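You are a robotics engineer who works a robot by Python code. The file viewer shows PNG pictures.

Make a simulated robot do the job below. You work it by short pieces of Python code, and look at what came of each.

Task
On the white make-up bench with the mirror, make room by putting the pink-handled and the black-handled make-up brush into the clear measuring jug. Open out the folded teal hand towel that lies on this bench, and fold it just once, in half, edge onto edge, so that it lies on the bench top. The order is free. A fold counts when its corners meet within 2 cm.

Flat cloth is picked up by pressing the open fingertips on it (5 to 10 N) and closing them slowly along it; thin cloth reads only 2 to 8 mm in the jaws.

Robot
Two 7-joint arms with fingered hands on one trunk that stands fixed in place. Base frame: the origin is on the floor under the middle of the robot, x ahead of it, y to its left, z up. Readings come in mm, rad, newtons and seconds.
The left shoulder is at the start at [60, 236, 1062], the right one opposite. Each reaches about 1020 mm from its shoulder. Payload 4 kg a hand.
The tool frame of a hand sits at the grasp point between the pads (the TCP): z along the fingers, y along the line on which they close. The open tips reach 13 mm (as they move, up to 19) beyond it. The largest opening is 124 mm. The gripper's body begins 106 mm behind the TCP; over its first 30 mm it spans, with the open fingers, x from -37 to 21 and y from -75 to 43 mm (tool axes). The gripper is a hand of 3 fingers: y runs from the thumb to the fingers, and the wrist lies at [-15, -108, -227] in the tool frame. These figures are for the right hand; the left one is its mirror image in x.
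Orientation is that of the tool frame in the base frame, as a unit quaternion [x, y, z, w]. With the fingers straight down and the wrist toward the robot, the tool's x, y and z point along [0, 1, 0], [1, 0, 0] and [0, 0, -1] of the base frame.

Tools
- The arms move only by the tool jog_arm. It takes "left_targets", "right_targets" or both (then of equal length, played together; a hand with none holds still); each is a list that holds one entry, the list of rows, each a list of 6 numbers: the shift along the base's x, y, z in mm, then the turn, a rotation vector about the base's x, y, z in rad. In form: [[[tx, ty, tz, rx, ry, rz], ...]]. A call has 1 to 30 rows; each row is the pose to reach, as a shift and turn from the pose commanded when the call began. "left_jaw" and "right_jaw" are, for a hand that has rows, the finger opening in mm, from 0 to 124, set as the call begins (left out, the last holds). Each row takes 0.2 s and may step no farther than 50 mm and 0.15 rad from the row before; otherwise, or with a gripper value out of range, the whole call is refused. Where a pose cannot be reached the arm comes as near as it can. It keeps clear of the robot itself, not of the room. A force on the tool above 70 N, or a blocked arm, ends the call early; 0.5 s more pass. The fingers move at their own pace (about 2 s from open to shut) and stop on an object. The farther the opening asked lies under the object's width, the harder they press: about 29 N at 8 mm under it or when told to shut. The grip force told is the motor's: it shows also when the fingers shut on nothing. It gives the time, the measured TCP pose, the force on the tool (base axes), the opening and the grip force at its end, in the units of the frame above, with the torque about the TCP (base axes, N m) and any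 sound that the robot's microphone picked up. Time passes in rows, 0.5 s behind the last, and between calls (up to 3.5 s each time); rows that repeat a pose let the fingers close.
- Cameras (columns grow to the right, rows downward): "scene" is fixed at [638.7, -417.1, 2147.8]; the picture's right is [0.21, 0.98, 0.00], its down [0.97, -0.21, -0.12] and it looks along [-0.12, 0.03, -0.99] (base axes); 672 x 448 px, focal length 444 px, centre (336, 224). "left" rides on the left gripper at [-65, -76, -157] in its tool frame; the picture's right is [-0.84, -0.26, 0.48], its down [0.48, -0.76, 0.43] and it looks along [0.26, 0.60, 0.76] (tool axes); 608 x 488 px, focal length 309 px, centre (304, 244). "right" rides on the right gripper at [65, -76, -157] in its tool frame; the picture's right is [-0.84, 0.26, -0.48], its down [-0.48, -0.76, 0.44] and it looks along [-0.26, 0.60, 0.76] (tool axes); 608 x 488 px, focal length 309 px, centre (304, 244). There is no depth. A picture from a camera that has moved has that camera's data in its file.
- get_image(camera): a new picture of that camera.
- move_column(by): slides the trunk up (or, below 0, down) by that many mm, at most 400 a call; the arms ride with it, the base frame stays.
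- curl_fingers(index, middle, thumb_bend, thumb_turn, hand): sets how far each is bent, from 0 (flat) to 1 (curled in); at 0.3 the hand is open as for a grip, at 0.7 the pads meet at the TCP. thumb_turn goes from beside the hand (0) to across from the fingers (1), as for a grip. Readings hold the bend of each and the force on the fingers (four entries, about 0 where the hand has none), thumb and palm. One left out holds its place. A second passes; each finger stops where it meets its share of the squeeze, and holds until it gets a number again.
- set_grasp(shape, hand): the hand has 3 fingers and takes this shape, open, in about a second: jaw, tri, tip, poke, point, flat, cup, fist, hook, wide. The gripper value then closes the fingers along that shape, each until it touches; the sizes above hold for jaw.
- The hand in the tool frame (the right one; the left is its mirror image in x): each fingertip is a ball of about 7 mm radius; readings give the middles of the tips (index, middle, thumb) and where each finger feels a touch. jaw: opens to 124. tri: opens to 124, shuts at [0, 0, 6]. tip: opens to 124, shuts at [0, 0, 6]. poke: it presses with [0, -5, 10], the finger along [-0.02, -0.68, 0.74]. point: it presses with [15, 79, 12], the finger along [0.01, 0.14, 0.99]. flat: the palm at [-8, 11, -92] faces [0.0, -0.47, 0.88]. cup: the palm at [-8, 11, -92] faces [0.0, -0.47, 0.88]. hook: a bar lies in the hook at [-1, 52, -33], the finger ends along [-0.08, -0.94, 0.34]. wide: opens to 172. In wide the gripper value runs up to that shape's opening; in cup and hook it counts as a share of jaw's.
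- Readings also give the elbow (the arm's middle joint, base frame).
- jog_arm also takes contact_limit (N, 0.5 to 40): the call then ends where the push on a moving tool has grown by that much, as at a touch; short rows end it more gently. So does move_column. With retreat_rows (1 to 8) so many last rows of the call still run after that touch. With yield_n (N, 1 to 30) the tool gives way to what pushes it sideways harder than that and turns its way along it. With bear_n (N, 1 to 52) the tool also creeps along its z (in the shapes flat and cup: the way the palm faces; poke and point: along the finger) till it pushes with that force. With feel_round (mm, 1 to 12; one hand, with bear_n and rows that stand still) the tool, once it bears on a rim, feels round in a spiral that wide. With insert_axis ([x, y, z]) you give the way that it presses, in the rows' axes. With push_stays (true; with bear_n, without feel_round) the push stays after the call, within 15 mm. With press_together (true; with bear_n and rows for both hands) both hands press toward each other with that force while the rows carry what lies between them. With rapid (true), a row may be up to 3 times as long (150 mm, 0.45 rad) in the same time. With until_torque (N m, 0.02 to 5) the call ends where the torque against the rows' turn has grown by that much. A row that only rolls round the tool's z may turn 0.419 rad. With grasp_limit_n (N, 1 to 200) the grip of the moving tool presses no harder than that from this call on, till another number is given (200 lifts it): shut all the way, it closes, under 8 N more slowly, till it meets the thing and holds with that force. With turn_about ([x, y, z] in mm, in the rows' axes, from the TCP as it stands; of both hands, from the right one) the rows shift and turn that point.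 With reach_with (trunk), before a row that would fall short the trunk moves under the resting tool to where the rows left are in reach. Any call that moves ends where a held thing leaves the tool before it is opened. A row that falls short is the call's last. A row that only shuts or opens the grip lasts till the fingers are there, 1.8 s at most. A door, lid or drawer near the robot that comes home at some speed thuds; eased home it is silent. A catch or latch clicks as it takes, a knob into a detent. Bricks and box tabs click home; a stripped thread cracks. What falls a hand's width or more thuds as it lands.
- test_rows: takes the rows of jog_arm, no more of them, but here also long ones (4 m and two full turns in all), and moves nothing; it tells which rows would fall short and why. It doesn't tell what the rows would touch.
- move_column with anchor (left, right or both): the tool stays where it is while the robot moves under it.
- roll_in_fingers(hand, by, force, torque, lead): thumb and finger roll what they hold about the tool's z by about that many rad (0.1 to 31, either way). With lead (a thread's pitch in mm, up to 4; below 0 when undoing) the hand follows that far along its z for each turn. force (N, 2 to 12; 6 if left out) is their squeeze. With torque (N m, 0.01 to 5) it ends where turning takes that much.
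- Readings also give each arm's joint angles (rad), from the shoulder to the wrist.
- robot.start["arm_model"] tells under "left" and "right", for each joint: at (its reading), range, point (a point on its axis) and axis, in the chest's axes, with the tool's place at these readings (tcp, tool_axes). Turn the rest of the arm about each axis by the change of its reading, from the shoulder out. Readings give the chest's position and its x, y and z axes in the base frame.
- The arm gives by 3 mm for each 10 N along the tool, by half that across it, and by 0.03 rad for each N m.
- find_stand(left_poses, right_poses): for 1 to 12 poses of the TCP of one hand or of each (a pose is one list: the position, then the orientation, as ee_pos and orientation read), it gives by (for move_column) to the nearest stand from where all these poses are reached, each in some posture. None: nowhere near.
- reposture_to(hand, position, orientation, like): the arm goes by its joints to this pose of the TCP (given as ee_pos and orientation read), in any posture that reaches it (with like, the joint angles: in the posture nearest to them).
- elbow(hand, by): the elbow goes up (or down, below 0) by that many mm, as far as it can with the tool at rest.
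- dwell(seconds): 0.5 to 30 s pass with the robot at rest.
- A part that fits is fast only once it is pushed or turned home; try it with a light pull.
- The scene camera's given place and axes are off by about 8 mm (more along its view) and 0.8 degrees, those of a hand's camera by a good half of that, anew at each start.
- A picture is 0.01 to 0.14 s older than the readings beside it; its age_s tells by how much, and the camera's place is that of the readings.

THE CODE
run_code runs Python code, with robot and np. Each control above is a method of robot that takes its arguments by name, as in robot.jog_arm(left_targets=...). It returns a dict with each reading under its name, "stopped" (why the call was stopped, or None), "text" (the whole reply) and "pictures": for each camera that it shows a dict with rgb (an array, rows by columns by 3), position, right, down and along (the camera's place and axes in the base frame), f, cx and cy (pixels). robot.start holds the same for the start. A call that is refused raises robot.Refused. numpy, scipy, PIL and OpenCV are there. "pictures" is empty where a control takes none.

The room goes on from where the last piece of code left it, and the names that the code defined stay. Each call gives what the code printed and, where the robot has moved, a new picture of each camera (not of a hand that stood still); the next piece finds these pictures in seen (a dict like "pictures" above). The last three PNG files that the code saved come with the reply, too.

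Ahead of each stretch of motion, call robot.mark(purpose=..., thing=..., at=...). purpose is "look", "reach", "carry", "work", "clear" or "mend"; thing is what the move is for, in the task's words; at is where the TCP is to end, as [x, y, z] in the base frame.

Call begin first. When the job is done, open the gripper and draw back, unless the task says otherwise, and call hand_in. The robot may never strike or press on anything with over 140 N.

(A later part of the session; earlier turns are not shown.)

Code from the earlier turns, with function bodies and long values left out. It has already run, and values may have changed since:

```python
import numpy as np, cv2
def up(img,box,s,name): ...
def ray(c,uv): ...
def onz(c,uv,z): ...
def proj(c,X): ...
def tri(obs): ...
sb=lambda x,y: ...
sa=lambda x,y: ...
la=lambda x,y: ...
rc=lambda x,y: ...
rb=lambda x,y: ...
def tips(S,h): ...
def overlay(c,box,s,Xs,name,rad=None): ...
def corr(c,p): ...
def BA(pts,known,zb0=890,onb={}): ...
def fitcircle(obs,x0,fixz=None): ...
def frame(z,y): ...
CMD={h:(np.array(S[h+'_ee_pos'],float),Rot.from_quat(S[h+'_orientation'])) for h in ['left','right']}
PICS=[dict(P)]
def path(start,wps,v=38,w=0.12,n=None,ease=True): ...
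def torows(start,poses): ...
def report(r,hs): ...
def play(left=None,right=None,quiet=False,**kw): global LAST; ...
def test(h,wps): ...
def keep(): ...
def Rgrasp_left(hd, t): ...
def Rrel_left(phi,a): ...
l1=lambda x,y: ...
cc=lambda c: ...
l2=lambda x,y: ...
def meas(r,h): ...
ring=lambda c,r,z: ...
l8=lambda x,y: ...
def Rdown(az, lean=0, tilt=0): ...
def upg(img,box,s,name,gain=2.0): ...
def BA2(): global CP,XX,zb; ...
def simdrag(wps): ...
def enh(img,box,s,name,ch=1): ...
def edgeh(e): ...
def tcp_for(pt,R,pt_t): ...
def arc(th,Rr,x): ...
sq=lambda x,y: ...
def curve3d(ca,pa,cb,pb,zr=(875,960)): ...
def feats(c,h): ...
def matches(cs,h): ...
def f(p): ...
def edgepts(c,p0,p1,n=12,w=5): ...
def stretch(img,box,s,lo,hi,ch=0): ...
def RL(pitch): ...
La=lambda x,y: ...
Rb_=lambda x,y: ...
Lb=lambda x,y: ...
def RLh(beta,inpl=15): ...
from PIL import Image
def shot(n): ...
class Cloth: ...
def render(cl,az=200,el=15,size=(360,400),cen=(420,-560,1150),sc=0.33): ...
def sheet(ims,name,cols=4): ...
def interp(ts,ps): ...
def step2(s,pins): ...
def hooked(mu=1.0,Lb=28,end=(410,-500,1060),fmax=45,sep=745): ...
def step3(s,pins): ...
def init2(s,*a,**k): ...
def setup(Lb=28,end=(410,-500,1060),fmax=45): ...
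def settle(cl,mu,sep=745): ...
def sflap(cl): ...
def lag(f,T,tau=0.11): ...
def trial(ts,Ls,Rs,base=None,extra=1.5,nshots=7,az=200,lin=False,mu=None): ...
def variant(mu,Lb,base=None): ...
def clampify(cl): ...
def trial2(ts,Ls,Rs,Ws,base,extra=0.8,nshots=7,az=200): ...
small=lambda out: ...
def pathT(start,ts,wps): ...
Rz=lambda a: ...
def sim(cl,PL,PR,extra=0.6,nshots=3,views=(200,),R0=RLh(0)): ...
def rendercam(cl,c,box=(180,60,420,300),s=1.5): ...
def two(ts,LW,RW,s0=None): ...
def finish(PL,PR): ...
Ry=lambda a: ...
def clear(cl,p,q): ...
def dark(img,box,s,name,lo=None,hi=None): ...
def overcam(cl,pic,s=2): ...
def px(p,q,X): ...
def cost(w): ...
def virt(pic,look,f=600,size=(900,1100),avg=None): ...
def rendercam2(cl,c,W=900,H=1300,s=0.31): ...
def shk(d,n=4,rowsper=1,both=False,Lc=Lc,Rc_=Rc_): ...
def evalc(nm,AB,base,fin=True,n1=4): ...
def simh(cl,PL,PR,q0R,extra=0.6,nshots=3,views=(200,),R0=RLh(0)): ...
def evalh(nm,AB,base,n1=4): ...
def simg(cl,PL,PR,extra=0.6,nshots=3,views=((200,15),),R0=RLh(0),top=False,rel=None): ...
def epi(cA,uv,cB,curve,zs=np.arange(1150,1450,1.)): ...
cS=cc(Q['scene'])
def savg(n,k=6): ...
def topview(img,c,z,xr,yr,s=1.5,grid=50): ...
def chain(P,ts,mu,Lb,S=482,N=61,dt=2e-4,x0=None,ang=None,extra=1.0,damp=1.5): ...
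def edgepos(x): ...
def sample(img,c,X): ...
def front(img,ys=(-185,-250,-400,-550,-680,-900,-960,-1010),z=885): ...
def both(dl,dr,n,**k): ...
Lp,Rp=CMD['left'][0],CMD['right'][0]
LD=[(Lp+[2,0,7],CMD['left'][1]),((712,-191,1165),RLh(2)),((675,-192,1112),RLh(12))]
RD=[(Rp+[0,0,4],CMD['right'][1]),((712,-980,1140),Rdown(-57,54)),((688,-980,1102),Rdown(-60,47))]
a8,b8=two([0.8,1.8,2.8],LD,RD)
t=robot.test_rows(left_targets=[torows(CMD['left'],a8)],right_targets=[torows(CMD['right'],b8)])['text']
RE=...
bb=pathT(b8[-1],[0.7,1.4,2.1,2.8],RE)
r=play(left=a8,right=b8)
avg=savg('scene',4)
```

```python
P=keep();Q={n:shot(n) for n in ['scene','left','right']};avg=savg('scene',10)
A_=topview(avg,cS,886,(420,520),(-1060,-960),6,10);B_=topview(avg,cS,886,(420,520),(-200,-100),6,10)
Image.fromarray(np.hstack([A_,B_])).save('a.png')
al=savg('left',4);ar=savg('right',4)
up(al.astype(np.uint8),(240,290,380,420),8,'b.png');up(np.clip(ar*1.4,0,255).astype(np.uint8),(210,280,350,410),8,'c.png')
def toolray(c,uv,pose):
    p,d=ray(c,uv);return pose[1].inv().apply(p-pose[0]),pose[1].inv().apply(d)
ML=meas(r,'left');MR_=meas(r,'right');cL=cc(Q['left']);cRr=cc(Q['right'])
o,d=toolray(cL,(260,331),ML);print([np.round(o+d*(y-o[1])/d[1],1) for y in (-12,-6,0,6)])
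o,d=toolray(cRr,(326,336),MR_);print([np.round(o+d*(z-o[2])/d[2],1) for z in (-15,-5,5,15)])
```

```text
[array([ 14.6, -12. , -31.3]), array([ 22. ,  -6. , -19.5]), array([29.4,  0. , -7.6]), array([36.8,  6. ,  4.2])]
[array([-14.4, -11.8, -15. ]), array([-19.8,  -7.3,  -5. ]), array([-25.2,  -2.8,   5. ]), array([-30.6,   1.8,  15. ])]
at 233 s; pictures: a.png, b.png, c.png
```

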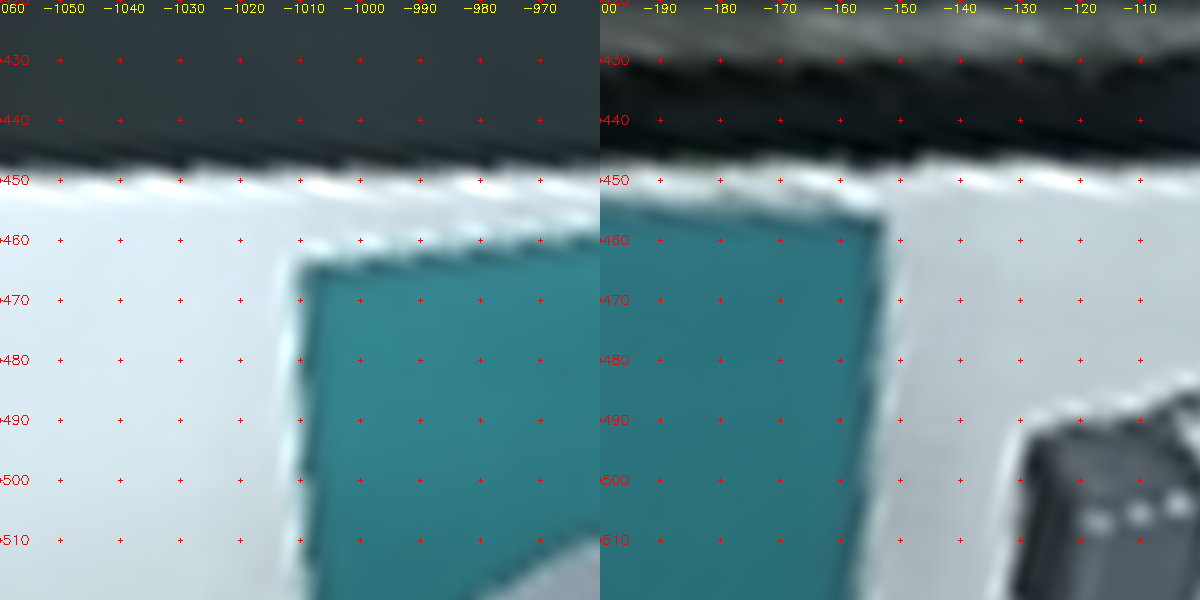

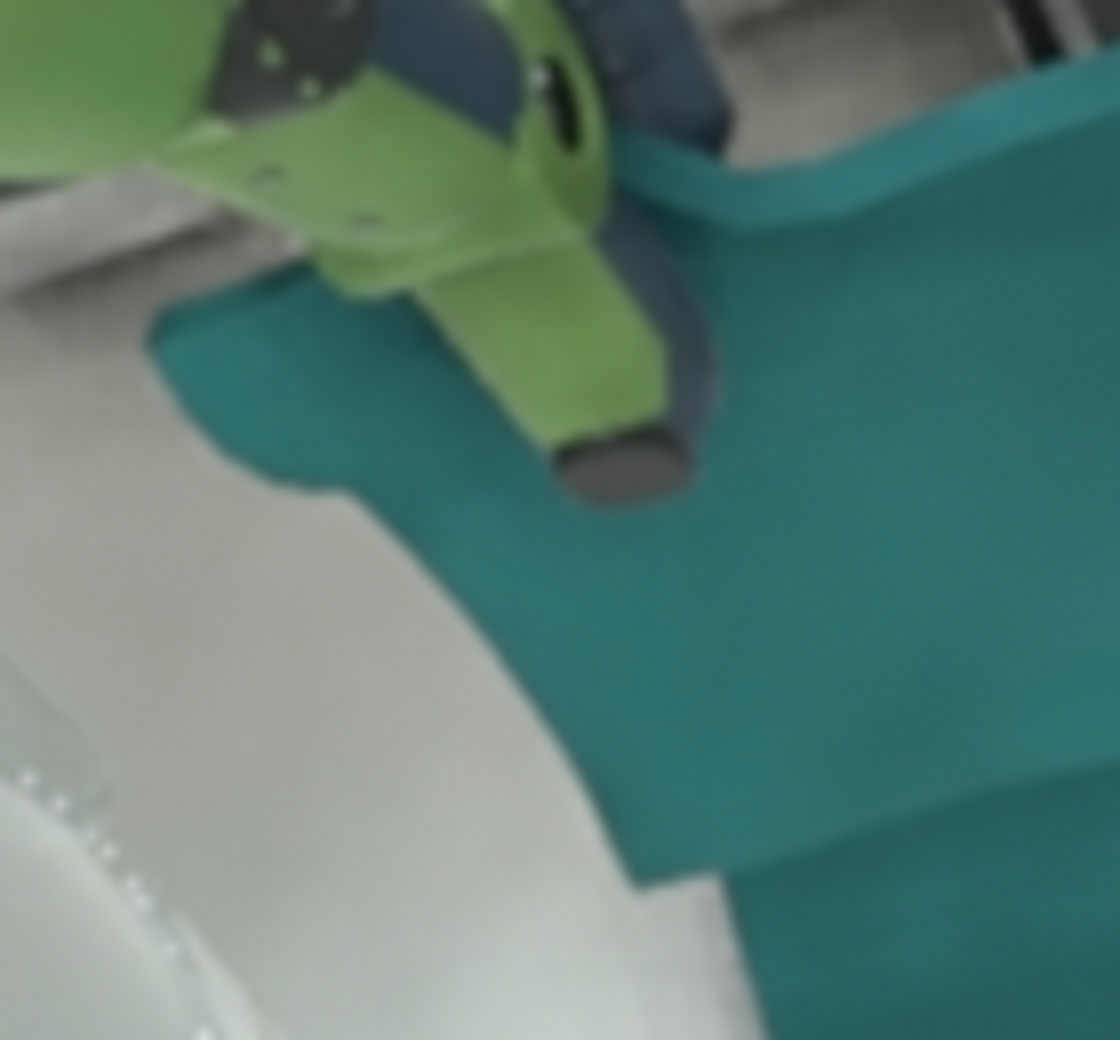

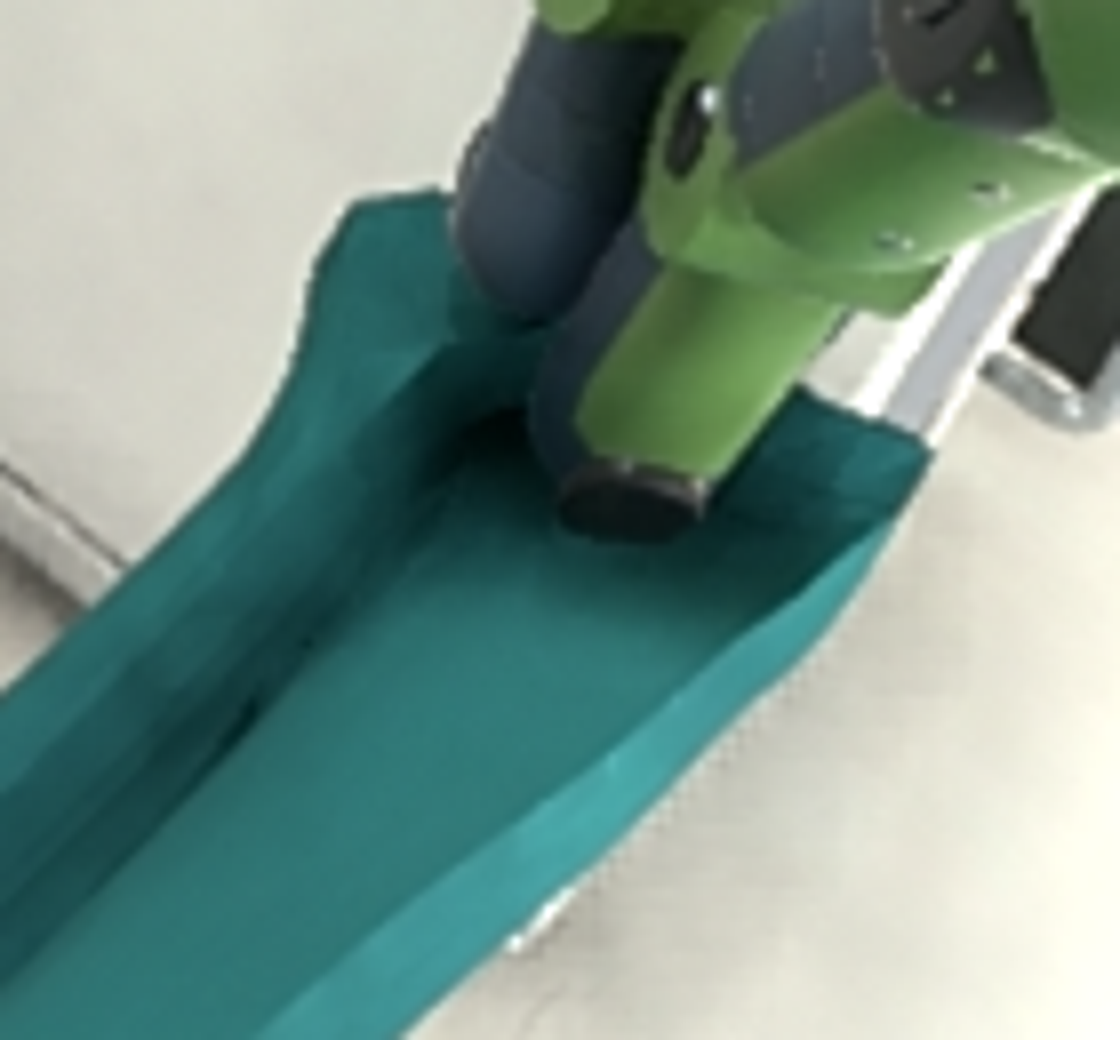

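```python
LE=[((618,-188,1076),RLh(25)),((568,-185,1030),RLh(36)),((520,-182,978),RLh(46)),((480,-180,928),RLh(52))]
RE=[((632,-976,1066),Rdown(-68,35)),((585,-973,1024),Rdown(-76,24)),((540,-970,975),Rdown(-83,14)),((502,-968,927),Rdown(-88,8))]
a9,b9=two([0.9,1.6,2.3,3.2],LE,RE)
t=robot.test_rows(left_targets=[torows(CMD['left'],a9)],right_targets=[torows(CMD['right'],b9)])['text'];print(t)
p,q=a9[-1];print('left wrist',np.round(p+q.apply([15,-108,-227])),'cam',np.round(p+q.apply([-65,-76,-157])))
if t.startswith('every'):
    robot.mark(purpose='work',thing='teal hand towel',at=b9[-1][0].tolist())
    r=play(left=a9,right=b9);avg=savg('scene',4)
    Image.fromarray(topview(avg,cS,889,(370,780),(-1150,-70),1.35)).save('a.png')
```

```text
every row is in reach
left fingertips at the last pose, as now bent (base frame): [[485.0, -189.0, 931.0], [488.0, -172.0, 926.0], [480.0, -180.0, 915.0]]
right fingertips at the last pose, as now bent (base frame): [[512.0, -967.0, 924.0], [493.0, -973.0, 924.0], [500.0, -959.0, 921.0]]
left wrist [ 244. -107.  975.] cam [ 300. -202.  972.]
stopped: None t 237.1
left pos [480.3, -179.1, 929.5] F [-0.2, -0.5, -1.2] w 0.0 gf 13.8 ff [0.1, 0.0, 0.1, 0.0, 0.0, 0.0]
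   tips [[-8.2, 3.9, 5.6], [8.8, 4.6, 6.5], [1.8, -11.0, 8.1]] q [-0.71, 1.299, 0.208, 2.178, -2.534, 1.883, 2.978] elb [355.9, 14.3, 1315.5]
right pos [502.5, -966.6, 930.2] F [-0.6, 0.7, -0.3] w 0.1 gf 15.9 ff [0.0, 0.1, 0.0, 0.2, 0.0, 0.0]
   tips [[10.1, -1.3, 4.7], [-9.3, 3.9, 5.4], [-1.7, -10.2, 6.7]] q [0.876, 0.876, -0.119, 0.906, -0.993, 0.586, 1.258] elb [265.1, -556.7, 1284.2]
at 237 s; pictures: scene, right, left, a.png
```

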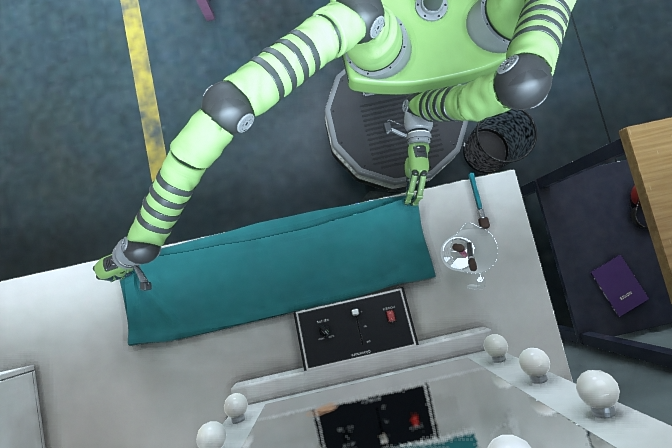

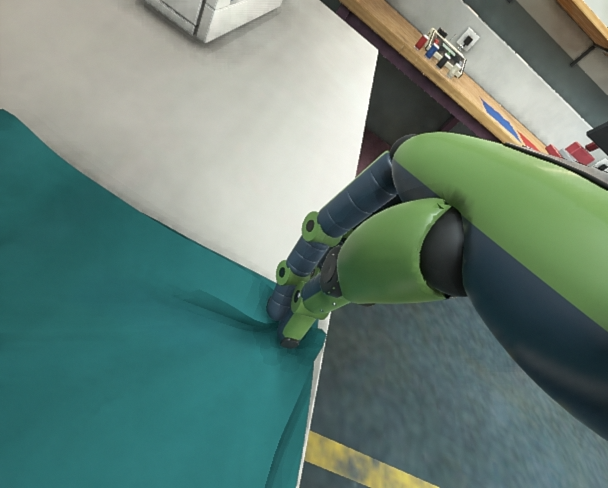

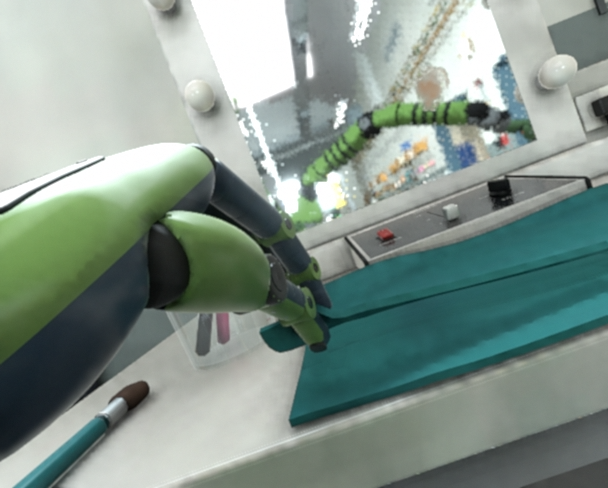

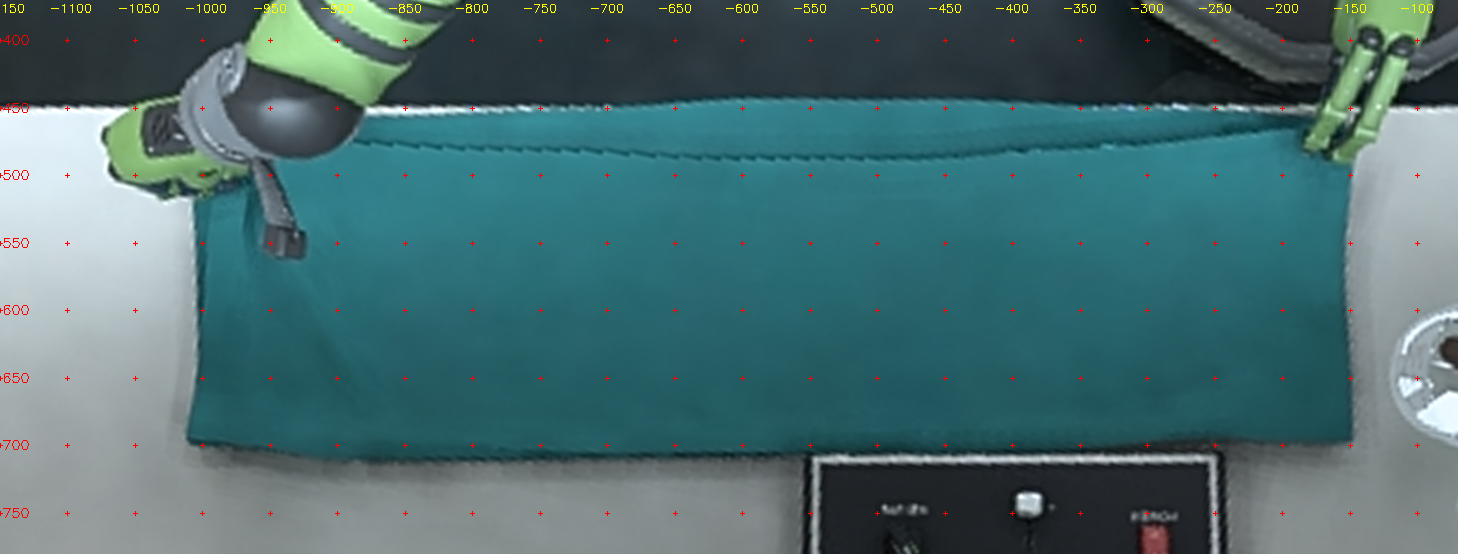

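```python
P=keep();Q={n:shot(n) for n in ['scene','left','right']};avg=savg('scene',8);al=savg('left',4);ar=savg('right',4)
cL=cc(Q['left']);cRr=cc(Q['right'])
up(np.clip(al*1.3,0,255).astype(np.uint8),(240,270,440,450),6,'a.png')
up(np.clip(ar*1.5,0,255).astype(np.uint8),(160,230,360,488),5,'b.png')
Image.fromarray(np.hstack([topview(avg,cS,889,(400,560),(-1080,-920),4,20),topview(avg,cS,889,(400,560),(-240,-80),4,20)])).save('c.png')
print('L3 top',onz(cL,(290,418),886),'L3 bottom',onz(cL,(292,427),881))
```

```text
L3 top [ 453.40508347 -154.9478563   886.        ] L3 bottom [ 453.74304013 -154.09368213  881.        ]
at 237 s; pictures: a.png, b.png, c.png
```

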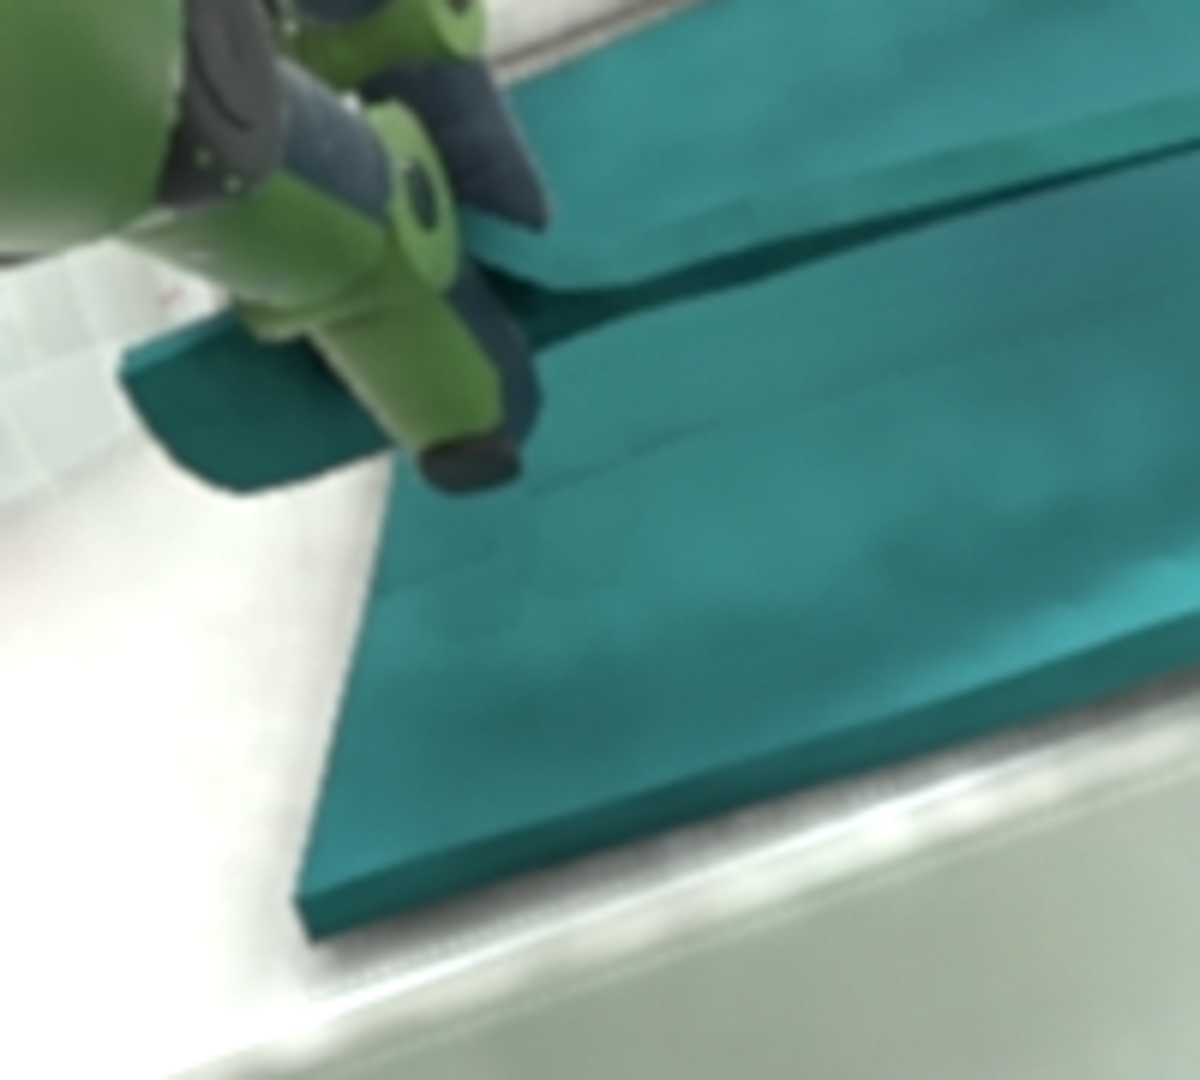

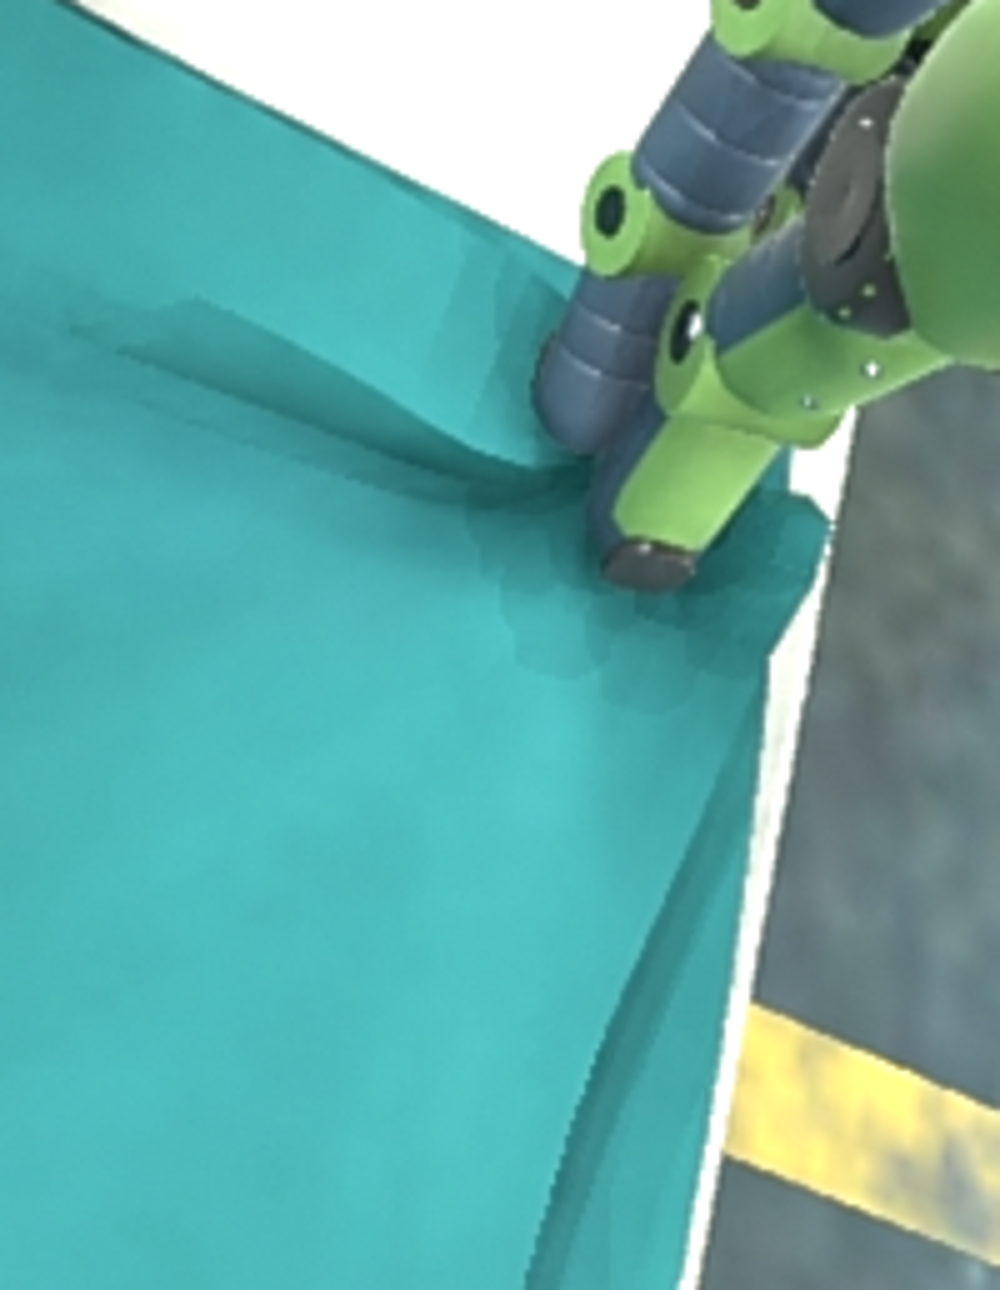

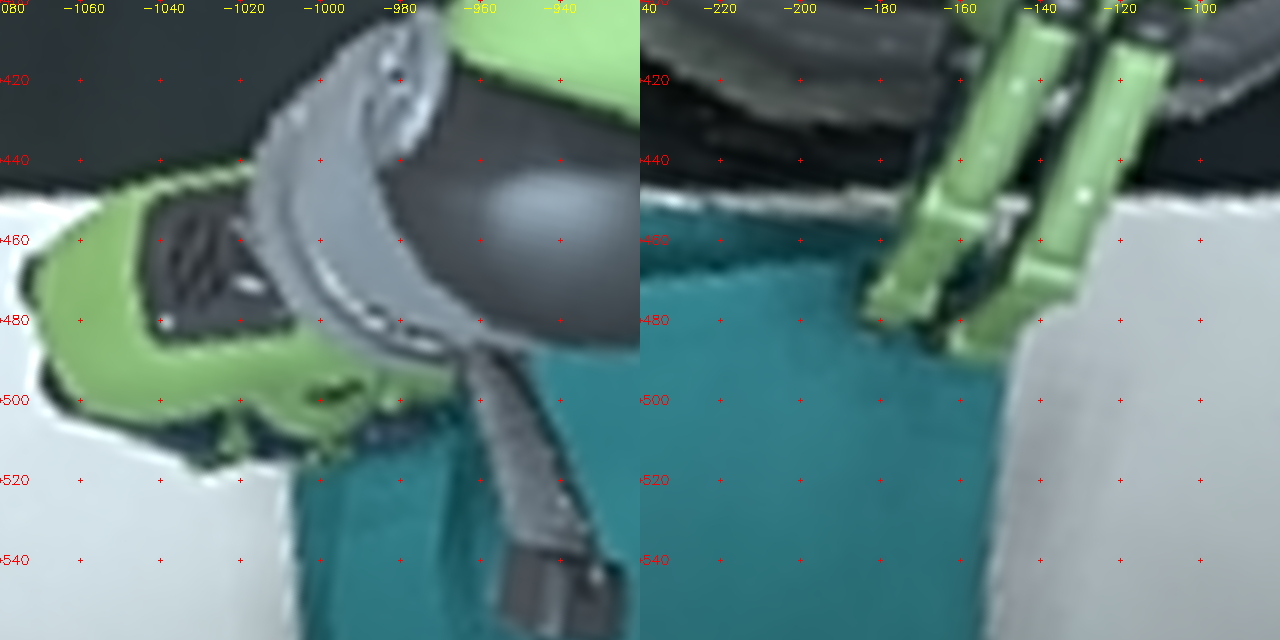

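```python
LF=[((474,-176,927),RLh(50)),((452,-175,922),RLh(48))];RF=[((496,-973,925),Rdown(-88,8)),((473,-974,919),Rdown(-89,7))]
a10,b10=two([0.6,1.6],LF,RF)
t=robot.test_rows(left_targets=[torows(CMD['left'],a10)],right_targets=[torows(CMD['right'],b10)])['text'];print(t)
if t.startswith('every'):
    robot.mark(purpose='work',thing='teal hand towel',at=b10[-1][0].tolist())
    r=play(left=a10,right=b10);avg=savg('scene',4)
    Image.fromarray(topview(avg,cS,889,(370,780),(-1150,-70),1.35)).save('a.png')
```

```text
left hand would fall short: row 6, 7, 8 (row 6: the arm would meet the robot's body; short by 4.0 mm and 0.0 rad; the last pose is in reach with the trunk moved by -50.0 mm; with reach_with the robot looks for a place from which the rows are in reach)
left fingertips at the last pose, as now bent (base frame): [[457.0, -184.0, 924.0], [461.0, -167.0, 921.0], [451.0, -175.0, 909.0]]
right fingertips at the last pose, as now bent (base frame): [[483.0, -972.0, 916.0], [464.0, -978.0, 916.0], [471.0, -964.0, 913.0]]
at 237 s; pictures: scene
```

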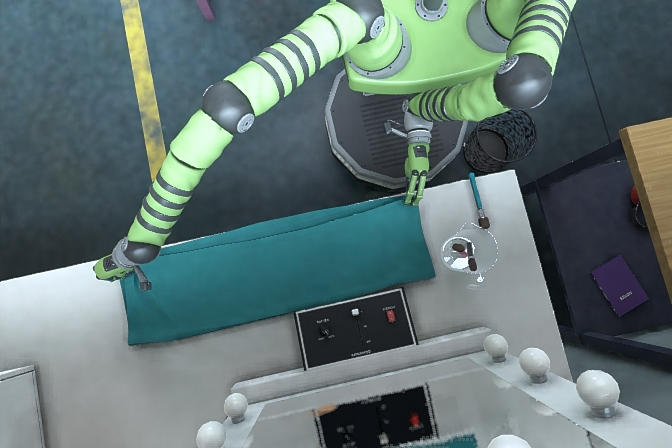

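```python
for be in (42,36,30):
    a10=pathT(CMD['left'],[0.6,1.6,2.4,3.4],[((474,-176,927),RLh((52+be)/2)),((452,-175,922),RLh(be)),((462,-179,908),RLh(be)),((425,-176,915),RLh(be))])
    print(be,robot.test_rows(left_targets=[torows(CMD['left'],a10)])['text'])
```

```text
max step 11.2 0.033
42 left hand would fall short: row 15, 16, 17 (row 15: the arm would meet the robot's body; short by 12.0 mm and 0.0 rad; the last pose is in reach with the trunk moved by -50.0 mm; with reach_with the robot looks for a place from which the rows are in reach)
left fingertips at the last pose, as now bent (base frame): [[430.0, -185.0, 917.0], [433.0, -168.0, 913.0], [422.0, -176.0, 903.0]]
max step 11.2 0.052
36 every row is in reach
left fingertips at the last pose, as now bent (base frame): [[430.0, -185.0, 916.0], [433.0, -168.0, 912.0], [421.0, -176.0, 903.0]]
max step 11.2 0.072
30 every row is in reach
left fingertips at the last pose, as now bent (base frame): [[430.0, -185.0, 916.0], [433.0, -168.0, 911.0], [420.0, -176.0, 903.0]]
at 237 s; pictures: scene
```

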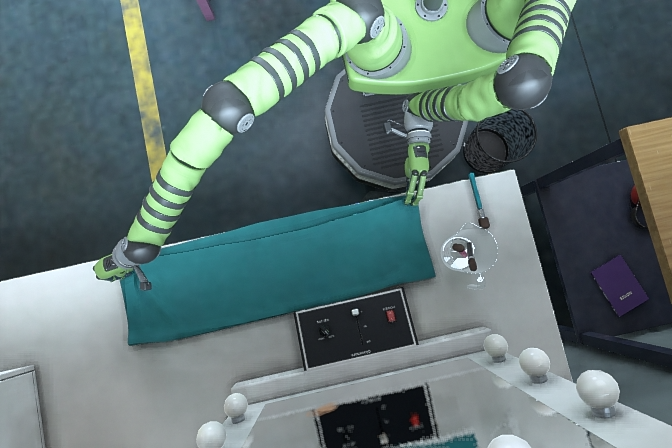

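```python
LF=[((477,-175.5,929),RLh(46)),((465,-174.5,924),RLh(37))];RF=[((499,-973,927),Rdown(-88,8)),((487,-974.5,922),Rdown(-89,7))]
a10,b10=two([0.6,1.4],LF,RF)
robot.mark(purpose='work',thing='teal hand towel',at=b10[-1][0].tolist())
r=play(left=a10,right=b10);avg=savg('scene',4)
Image.fromarray(topview(avg,cS,889,(370,780),(-1150,-70),1.35)).save('a.png')
```

```text
stopped: None t 238.9
left pos [464.3, -174.5, 924.8] F [0.0, -2.0, 0.3] w 0.0 gf 14.4 ff [0.0, 0.0, 0.1, 0.0, 0.0, 0.0]
   tips [[-8.2, 3.9, 5.6], [8.8, 4.6, 6.5], [1.8, -11.0, 8.1]] q [-0.623, 1.175, 0.318, 2.248, -2.457, 1.646, 2.927] elb [364.2, 57.6, 1350.1]
right pos [486.4, -974.0, 924.4] F [-0.9, 0.8, -0.8] w 0.1 gf 16.1 ff [0.1, 0.1, 0.0, 0.1, 0.0, 0.0]
   tips [[10.1, -1.3, 4.7], [-9.3, 3.9, 5.4], [-1.7, -10.2, 6.7]] q [0.902, 0.878, -0.112, 0.902, -0.974, 0.583, 1.239] elb [261.9, -557.1, 1279.9]
at 239 s; pictures: scene, right, left, a.png
```

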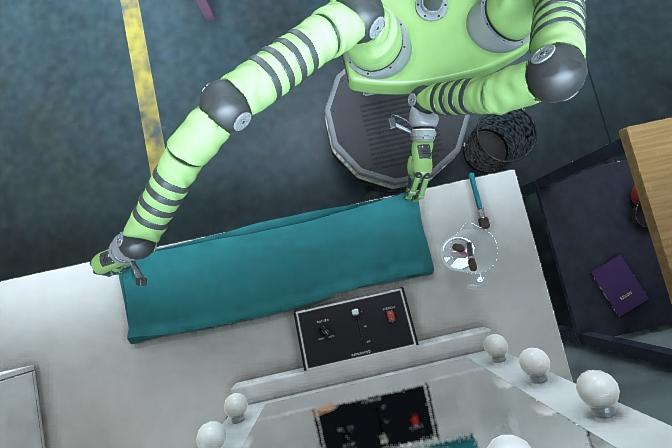

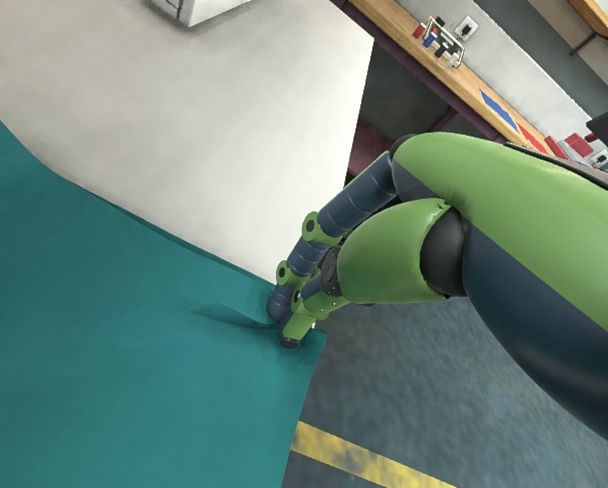

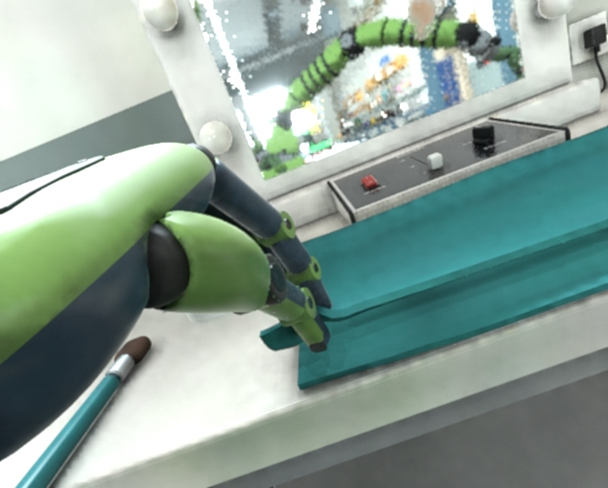

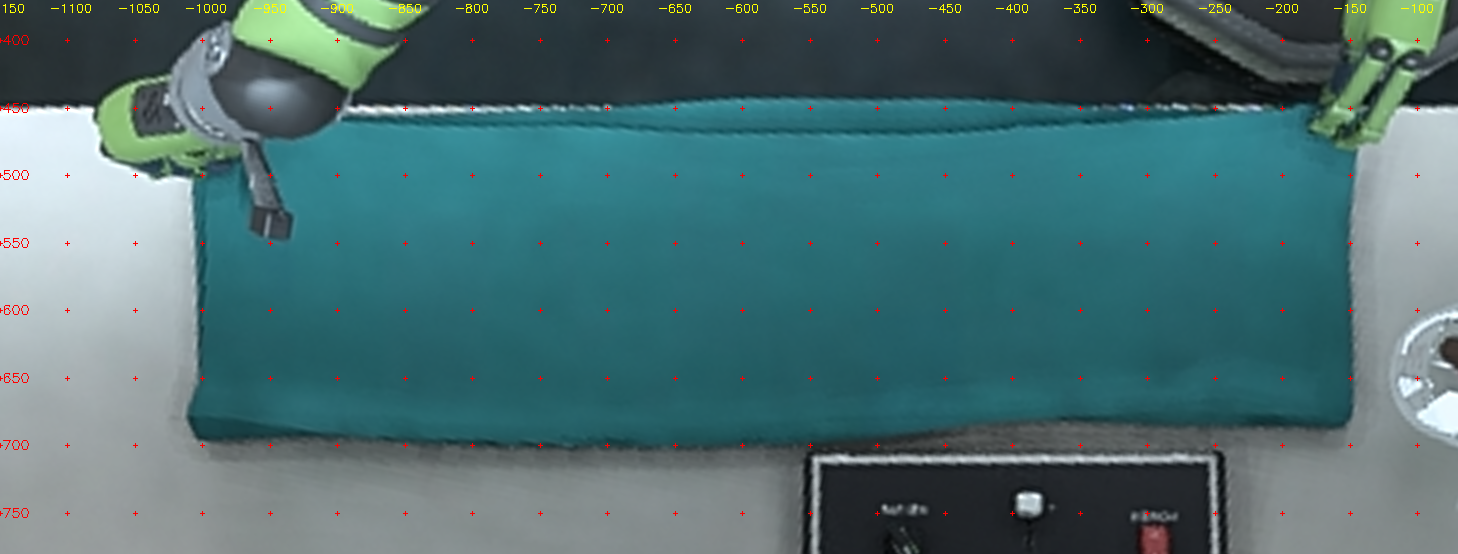

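```python
P=keep();Q={n:shot(n) for n in ['scene','left','right']};avg=savg('scene',8);al=savg('left',4);ar=savg('right',4)
cLo=cL;cL=cc(Q['left']);cRr=cc(Q['right'])
def onx(c,uv,x):
    p,d=ray(c,uv);return p+d*(x-p[0])/d[0]
def sil(img,u,v0,v1):
    p=img[v0:v1,u-1:u+2].mean(1);t=(p[:,1]+p[:,2])/2-p[:,0];k=np.nonzero(t>30)[0];return v0+k.min()-0.5
print([np.round(onx(cL,(u,sil(al,u,100,300)),668)) for u in (320,360,400,450,500,560,600)])
print('before',[np.round(onx(cLo,(u,sil(PICS[-2]['left']['rgb'].astype(float),u,170,330)),685)) for u in (340,400,450,500,560,600)])
up(np.clip(al*1.3,0,255).astype(np.uint8),(240,120,608,420),4,'a.png')
enh(ar,(0,100,360,488),3,'b.png')
enh(avg,(100,180,450,360),4,'c.png')
```

```text
[array([ 668., -237., 1012.]), array([ 668., -251.,  908.]), array([ 668., -303.,  907.]), array([ 668., -389., 1002.]), array([ 668., -430.,  910.]), array([ 668., -504.,  908.]), array([ 668., -552.,  908.])]
before [array([ 685., -211.,  904.]), array([ 685., -290.,  903.]), array([ 685., -352.,  894.]), array([ 685., -415.,  892.]), array([ 685., -492.,  896.]), array([ 685., -542.,  897.])]
at 239 s; pictures: a.png, b.png, c.png
```

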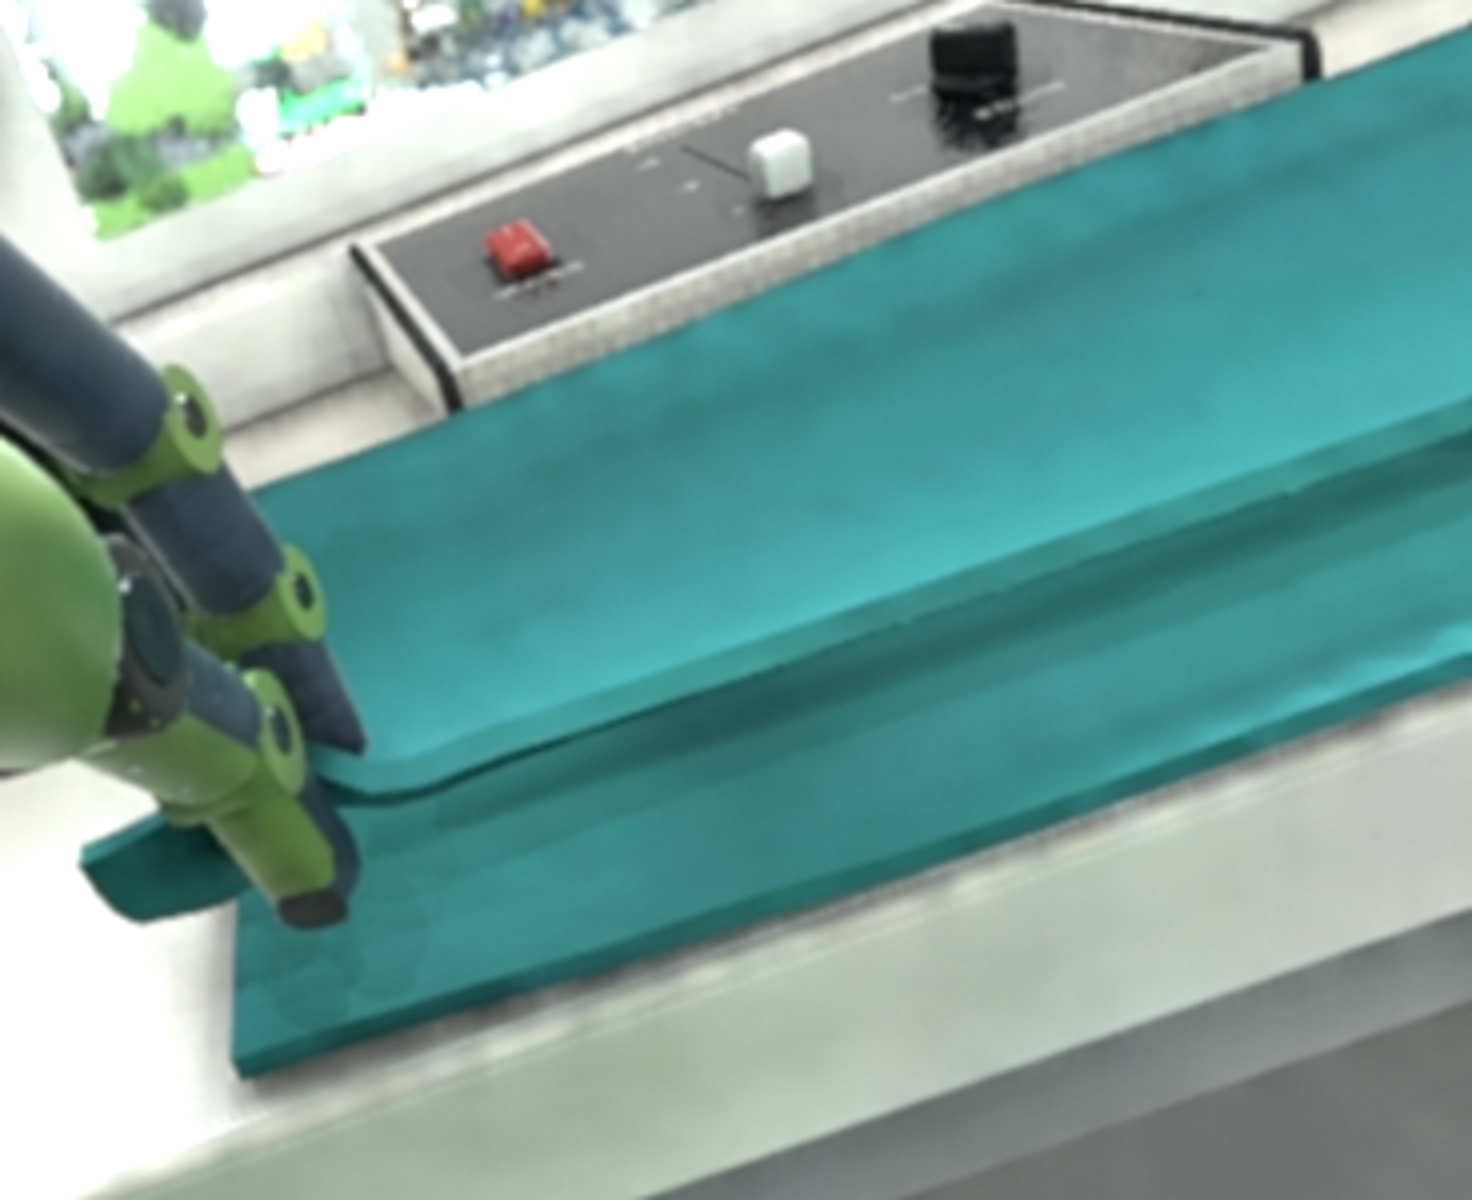

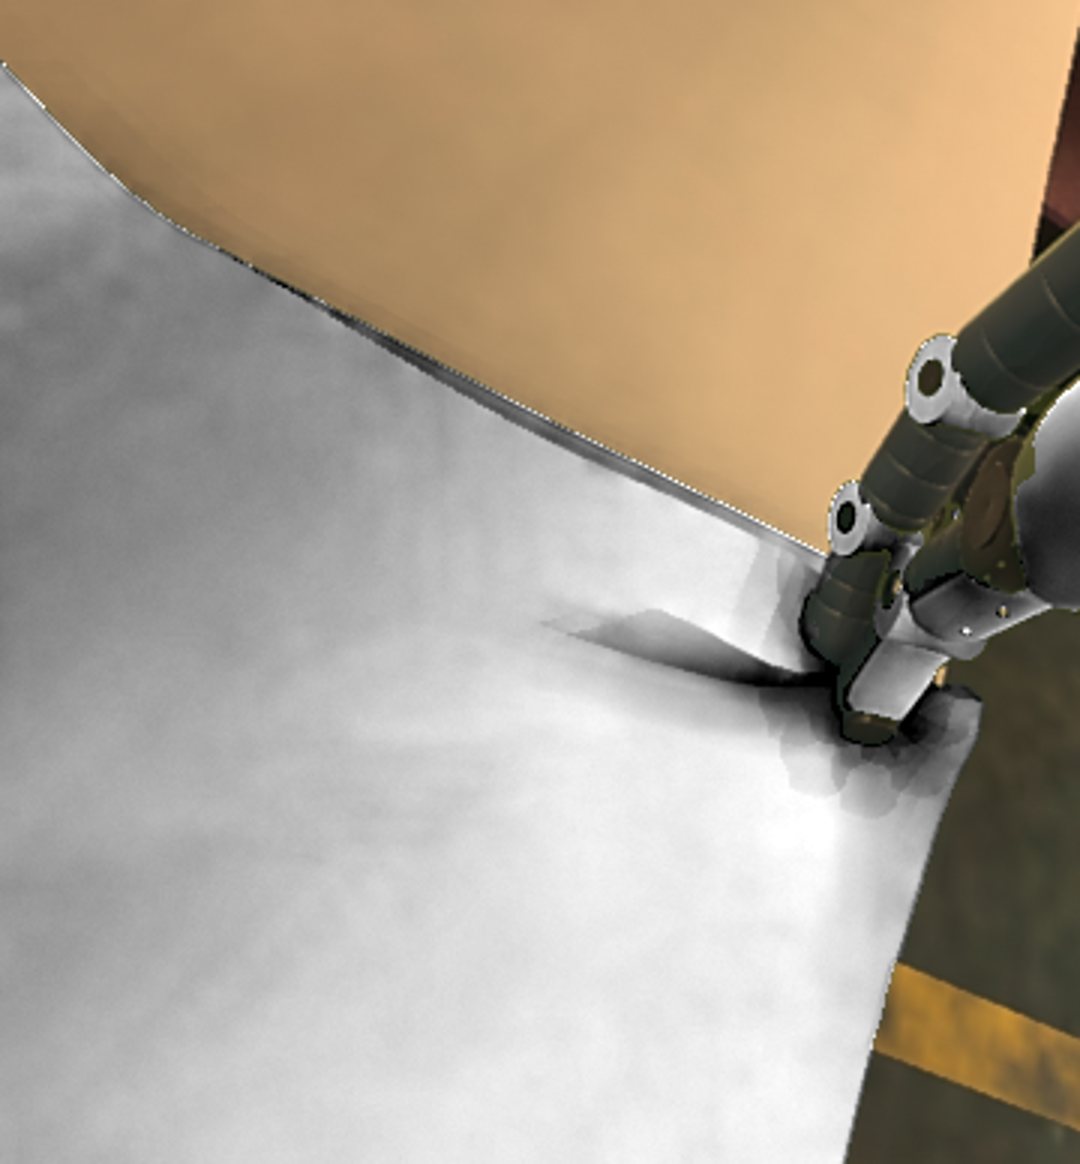

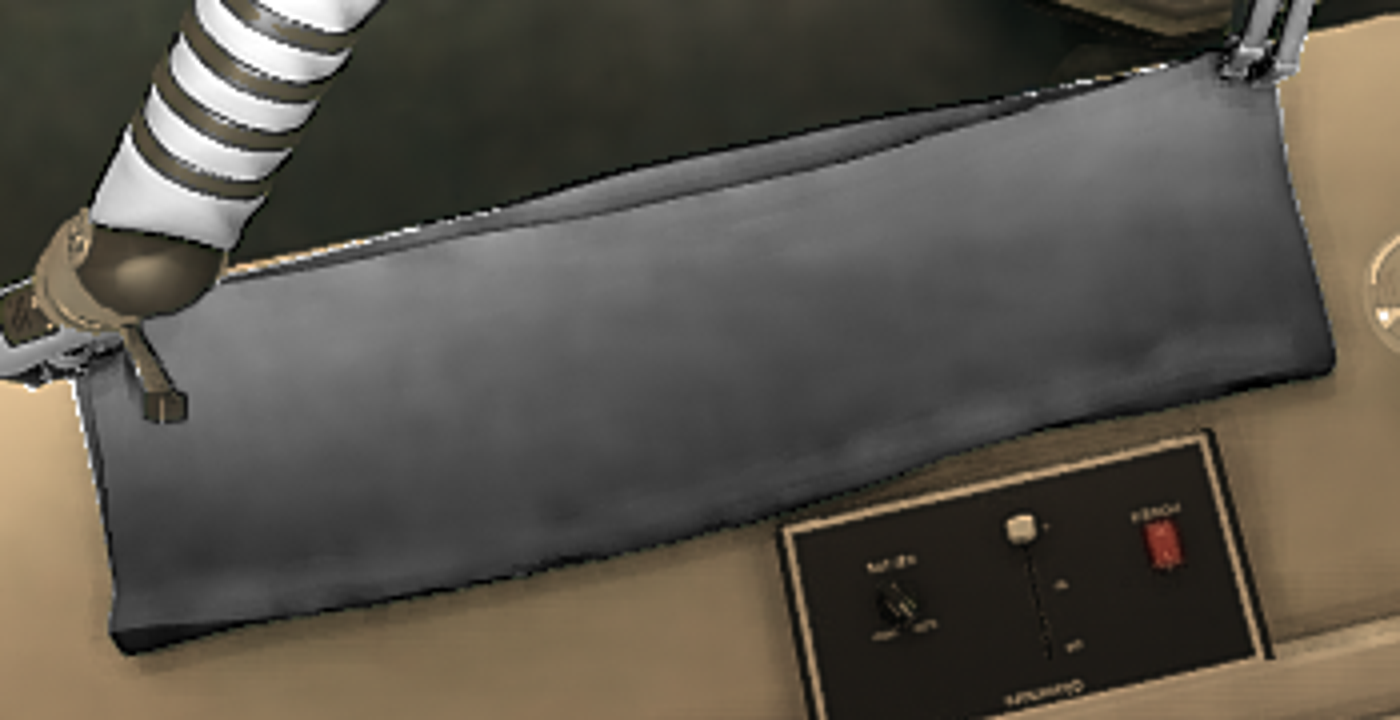

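```python
LG=[((465,-172.5,923),RLh(37)),((468,-175.5,908.5),RLh(37))];RG=[((487,-981,921),Rdown(-89,7)),((488,-976,909),Rdown(-89,7))]
a11,b11=two([0.8,1.8],LG,RG)
robot.mark(purpose='work',thing='teal hand towel',at=b11[-1][0].tolist())
r=play(left=a11,right=b11);avg=savg('scene',4)
Image.fromarray(topview(avg,cS,889,(370,780),(-1150,-70),1.35)).save('a.png')
al=savg('left',3);ar=savg('right',3)
up(np.clip(al*1.3,0,255).astype(np.uint8),(230,270,430,420),6,'b.png');up(np.clip(ar*1.5,0,255).astype(np.uint8),(160,230,360,420),5,'c.png')
```

```text
stopped: None t 241.1
left pos [468.2, -174.8, 908.7] F [0.9, -2.1, 0.6] w 0.0 gf 13.6 ff [0.0, 0.0, 0.1, 0.1, 0.1, 0.0]
   tips [[-8.2, 3.9, 5.6], [8.8, 4.6, 6.5], [1.8, -11.0, 8.1]] q [-0.62, 1.213, 0.3, 2.225, -2.48, 1.653, 2.941] elb [369.5, 51.6, 1338.4]
right pos [487.9, -975.8, 912.2] F [0.0, 0.4, 0.2] w 0.1 gf 15.8 ff [0.0, 0.0, 0.0, 0.0, 0.0, 0.0]
   tips [[10.1, -1.3, 4.7], [-9.3, 3.9, 5.4], [-1.7, -10.2, 6.7]] q [0.908, 0.906, -0.115, 0.878, -0.967, 0.579, 1.237] elb [265.7, -562.0, 1271.9]
at 241 s; pictures: scene, right, left, a.png, b.png, c.png
```

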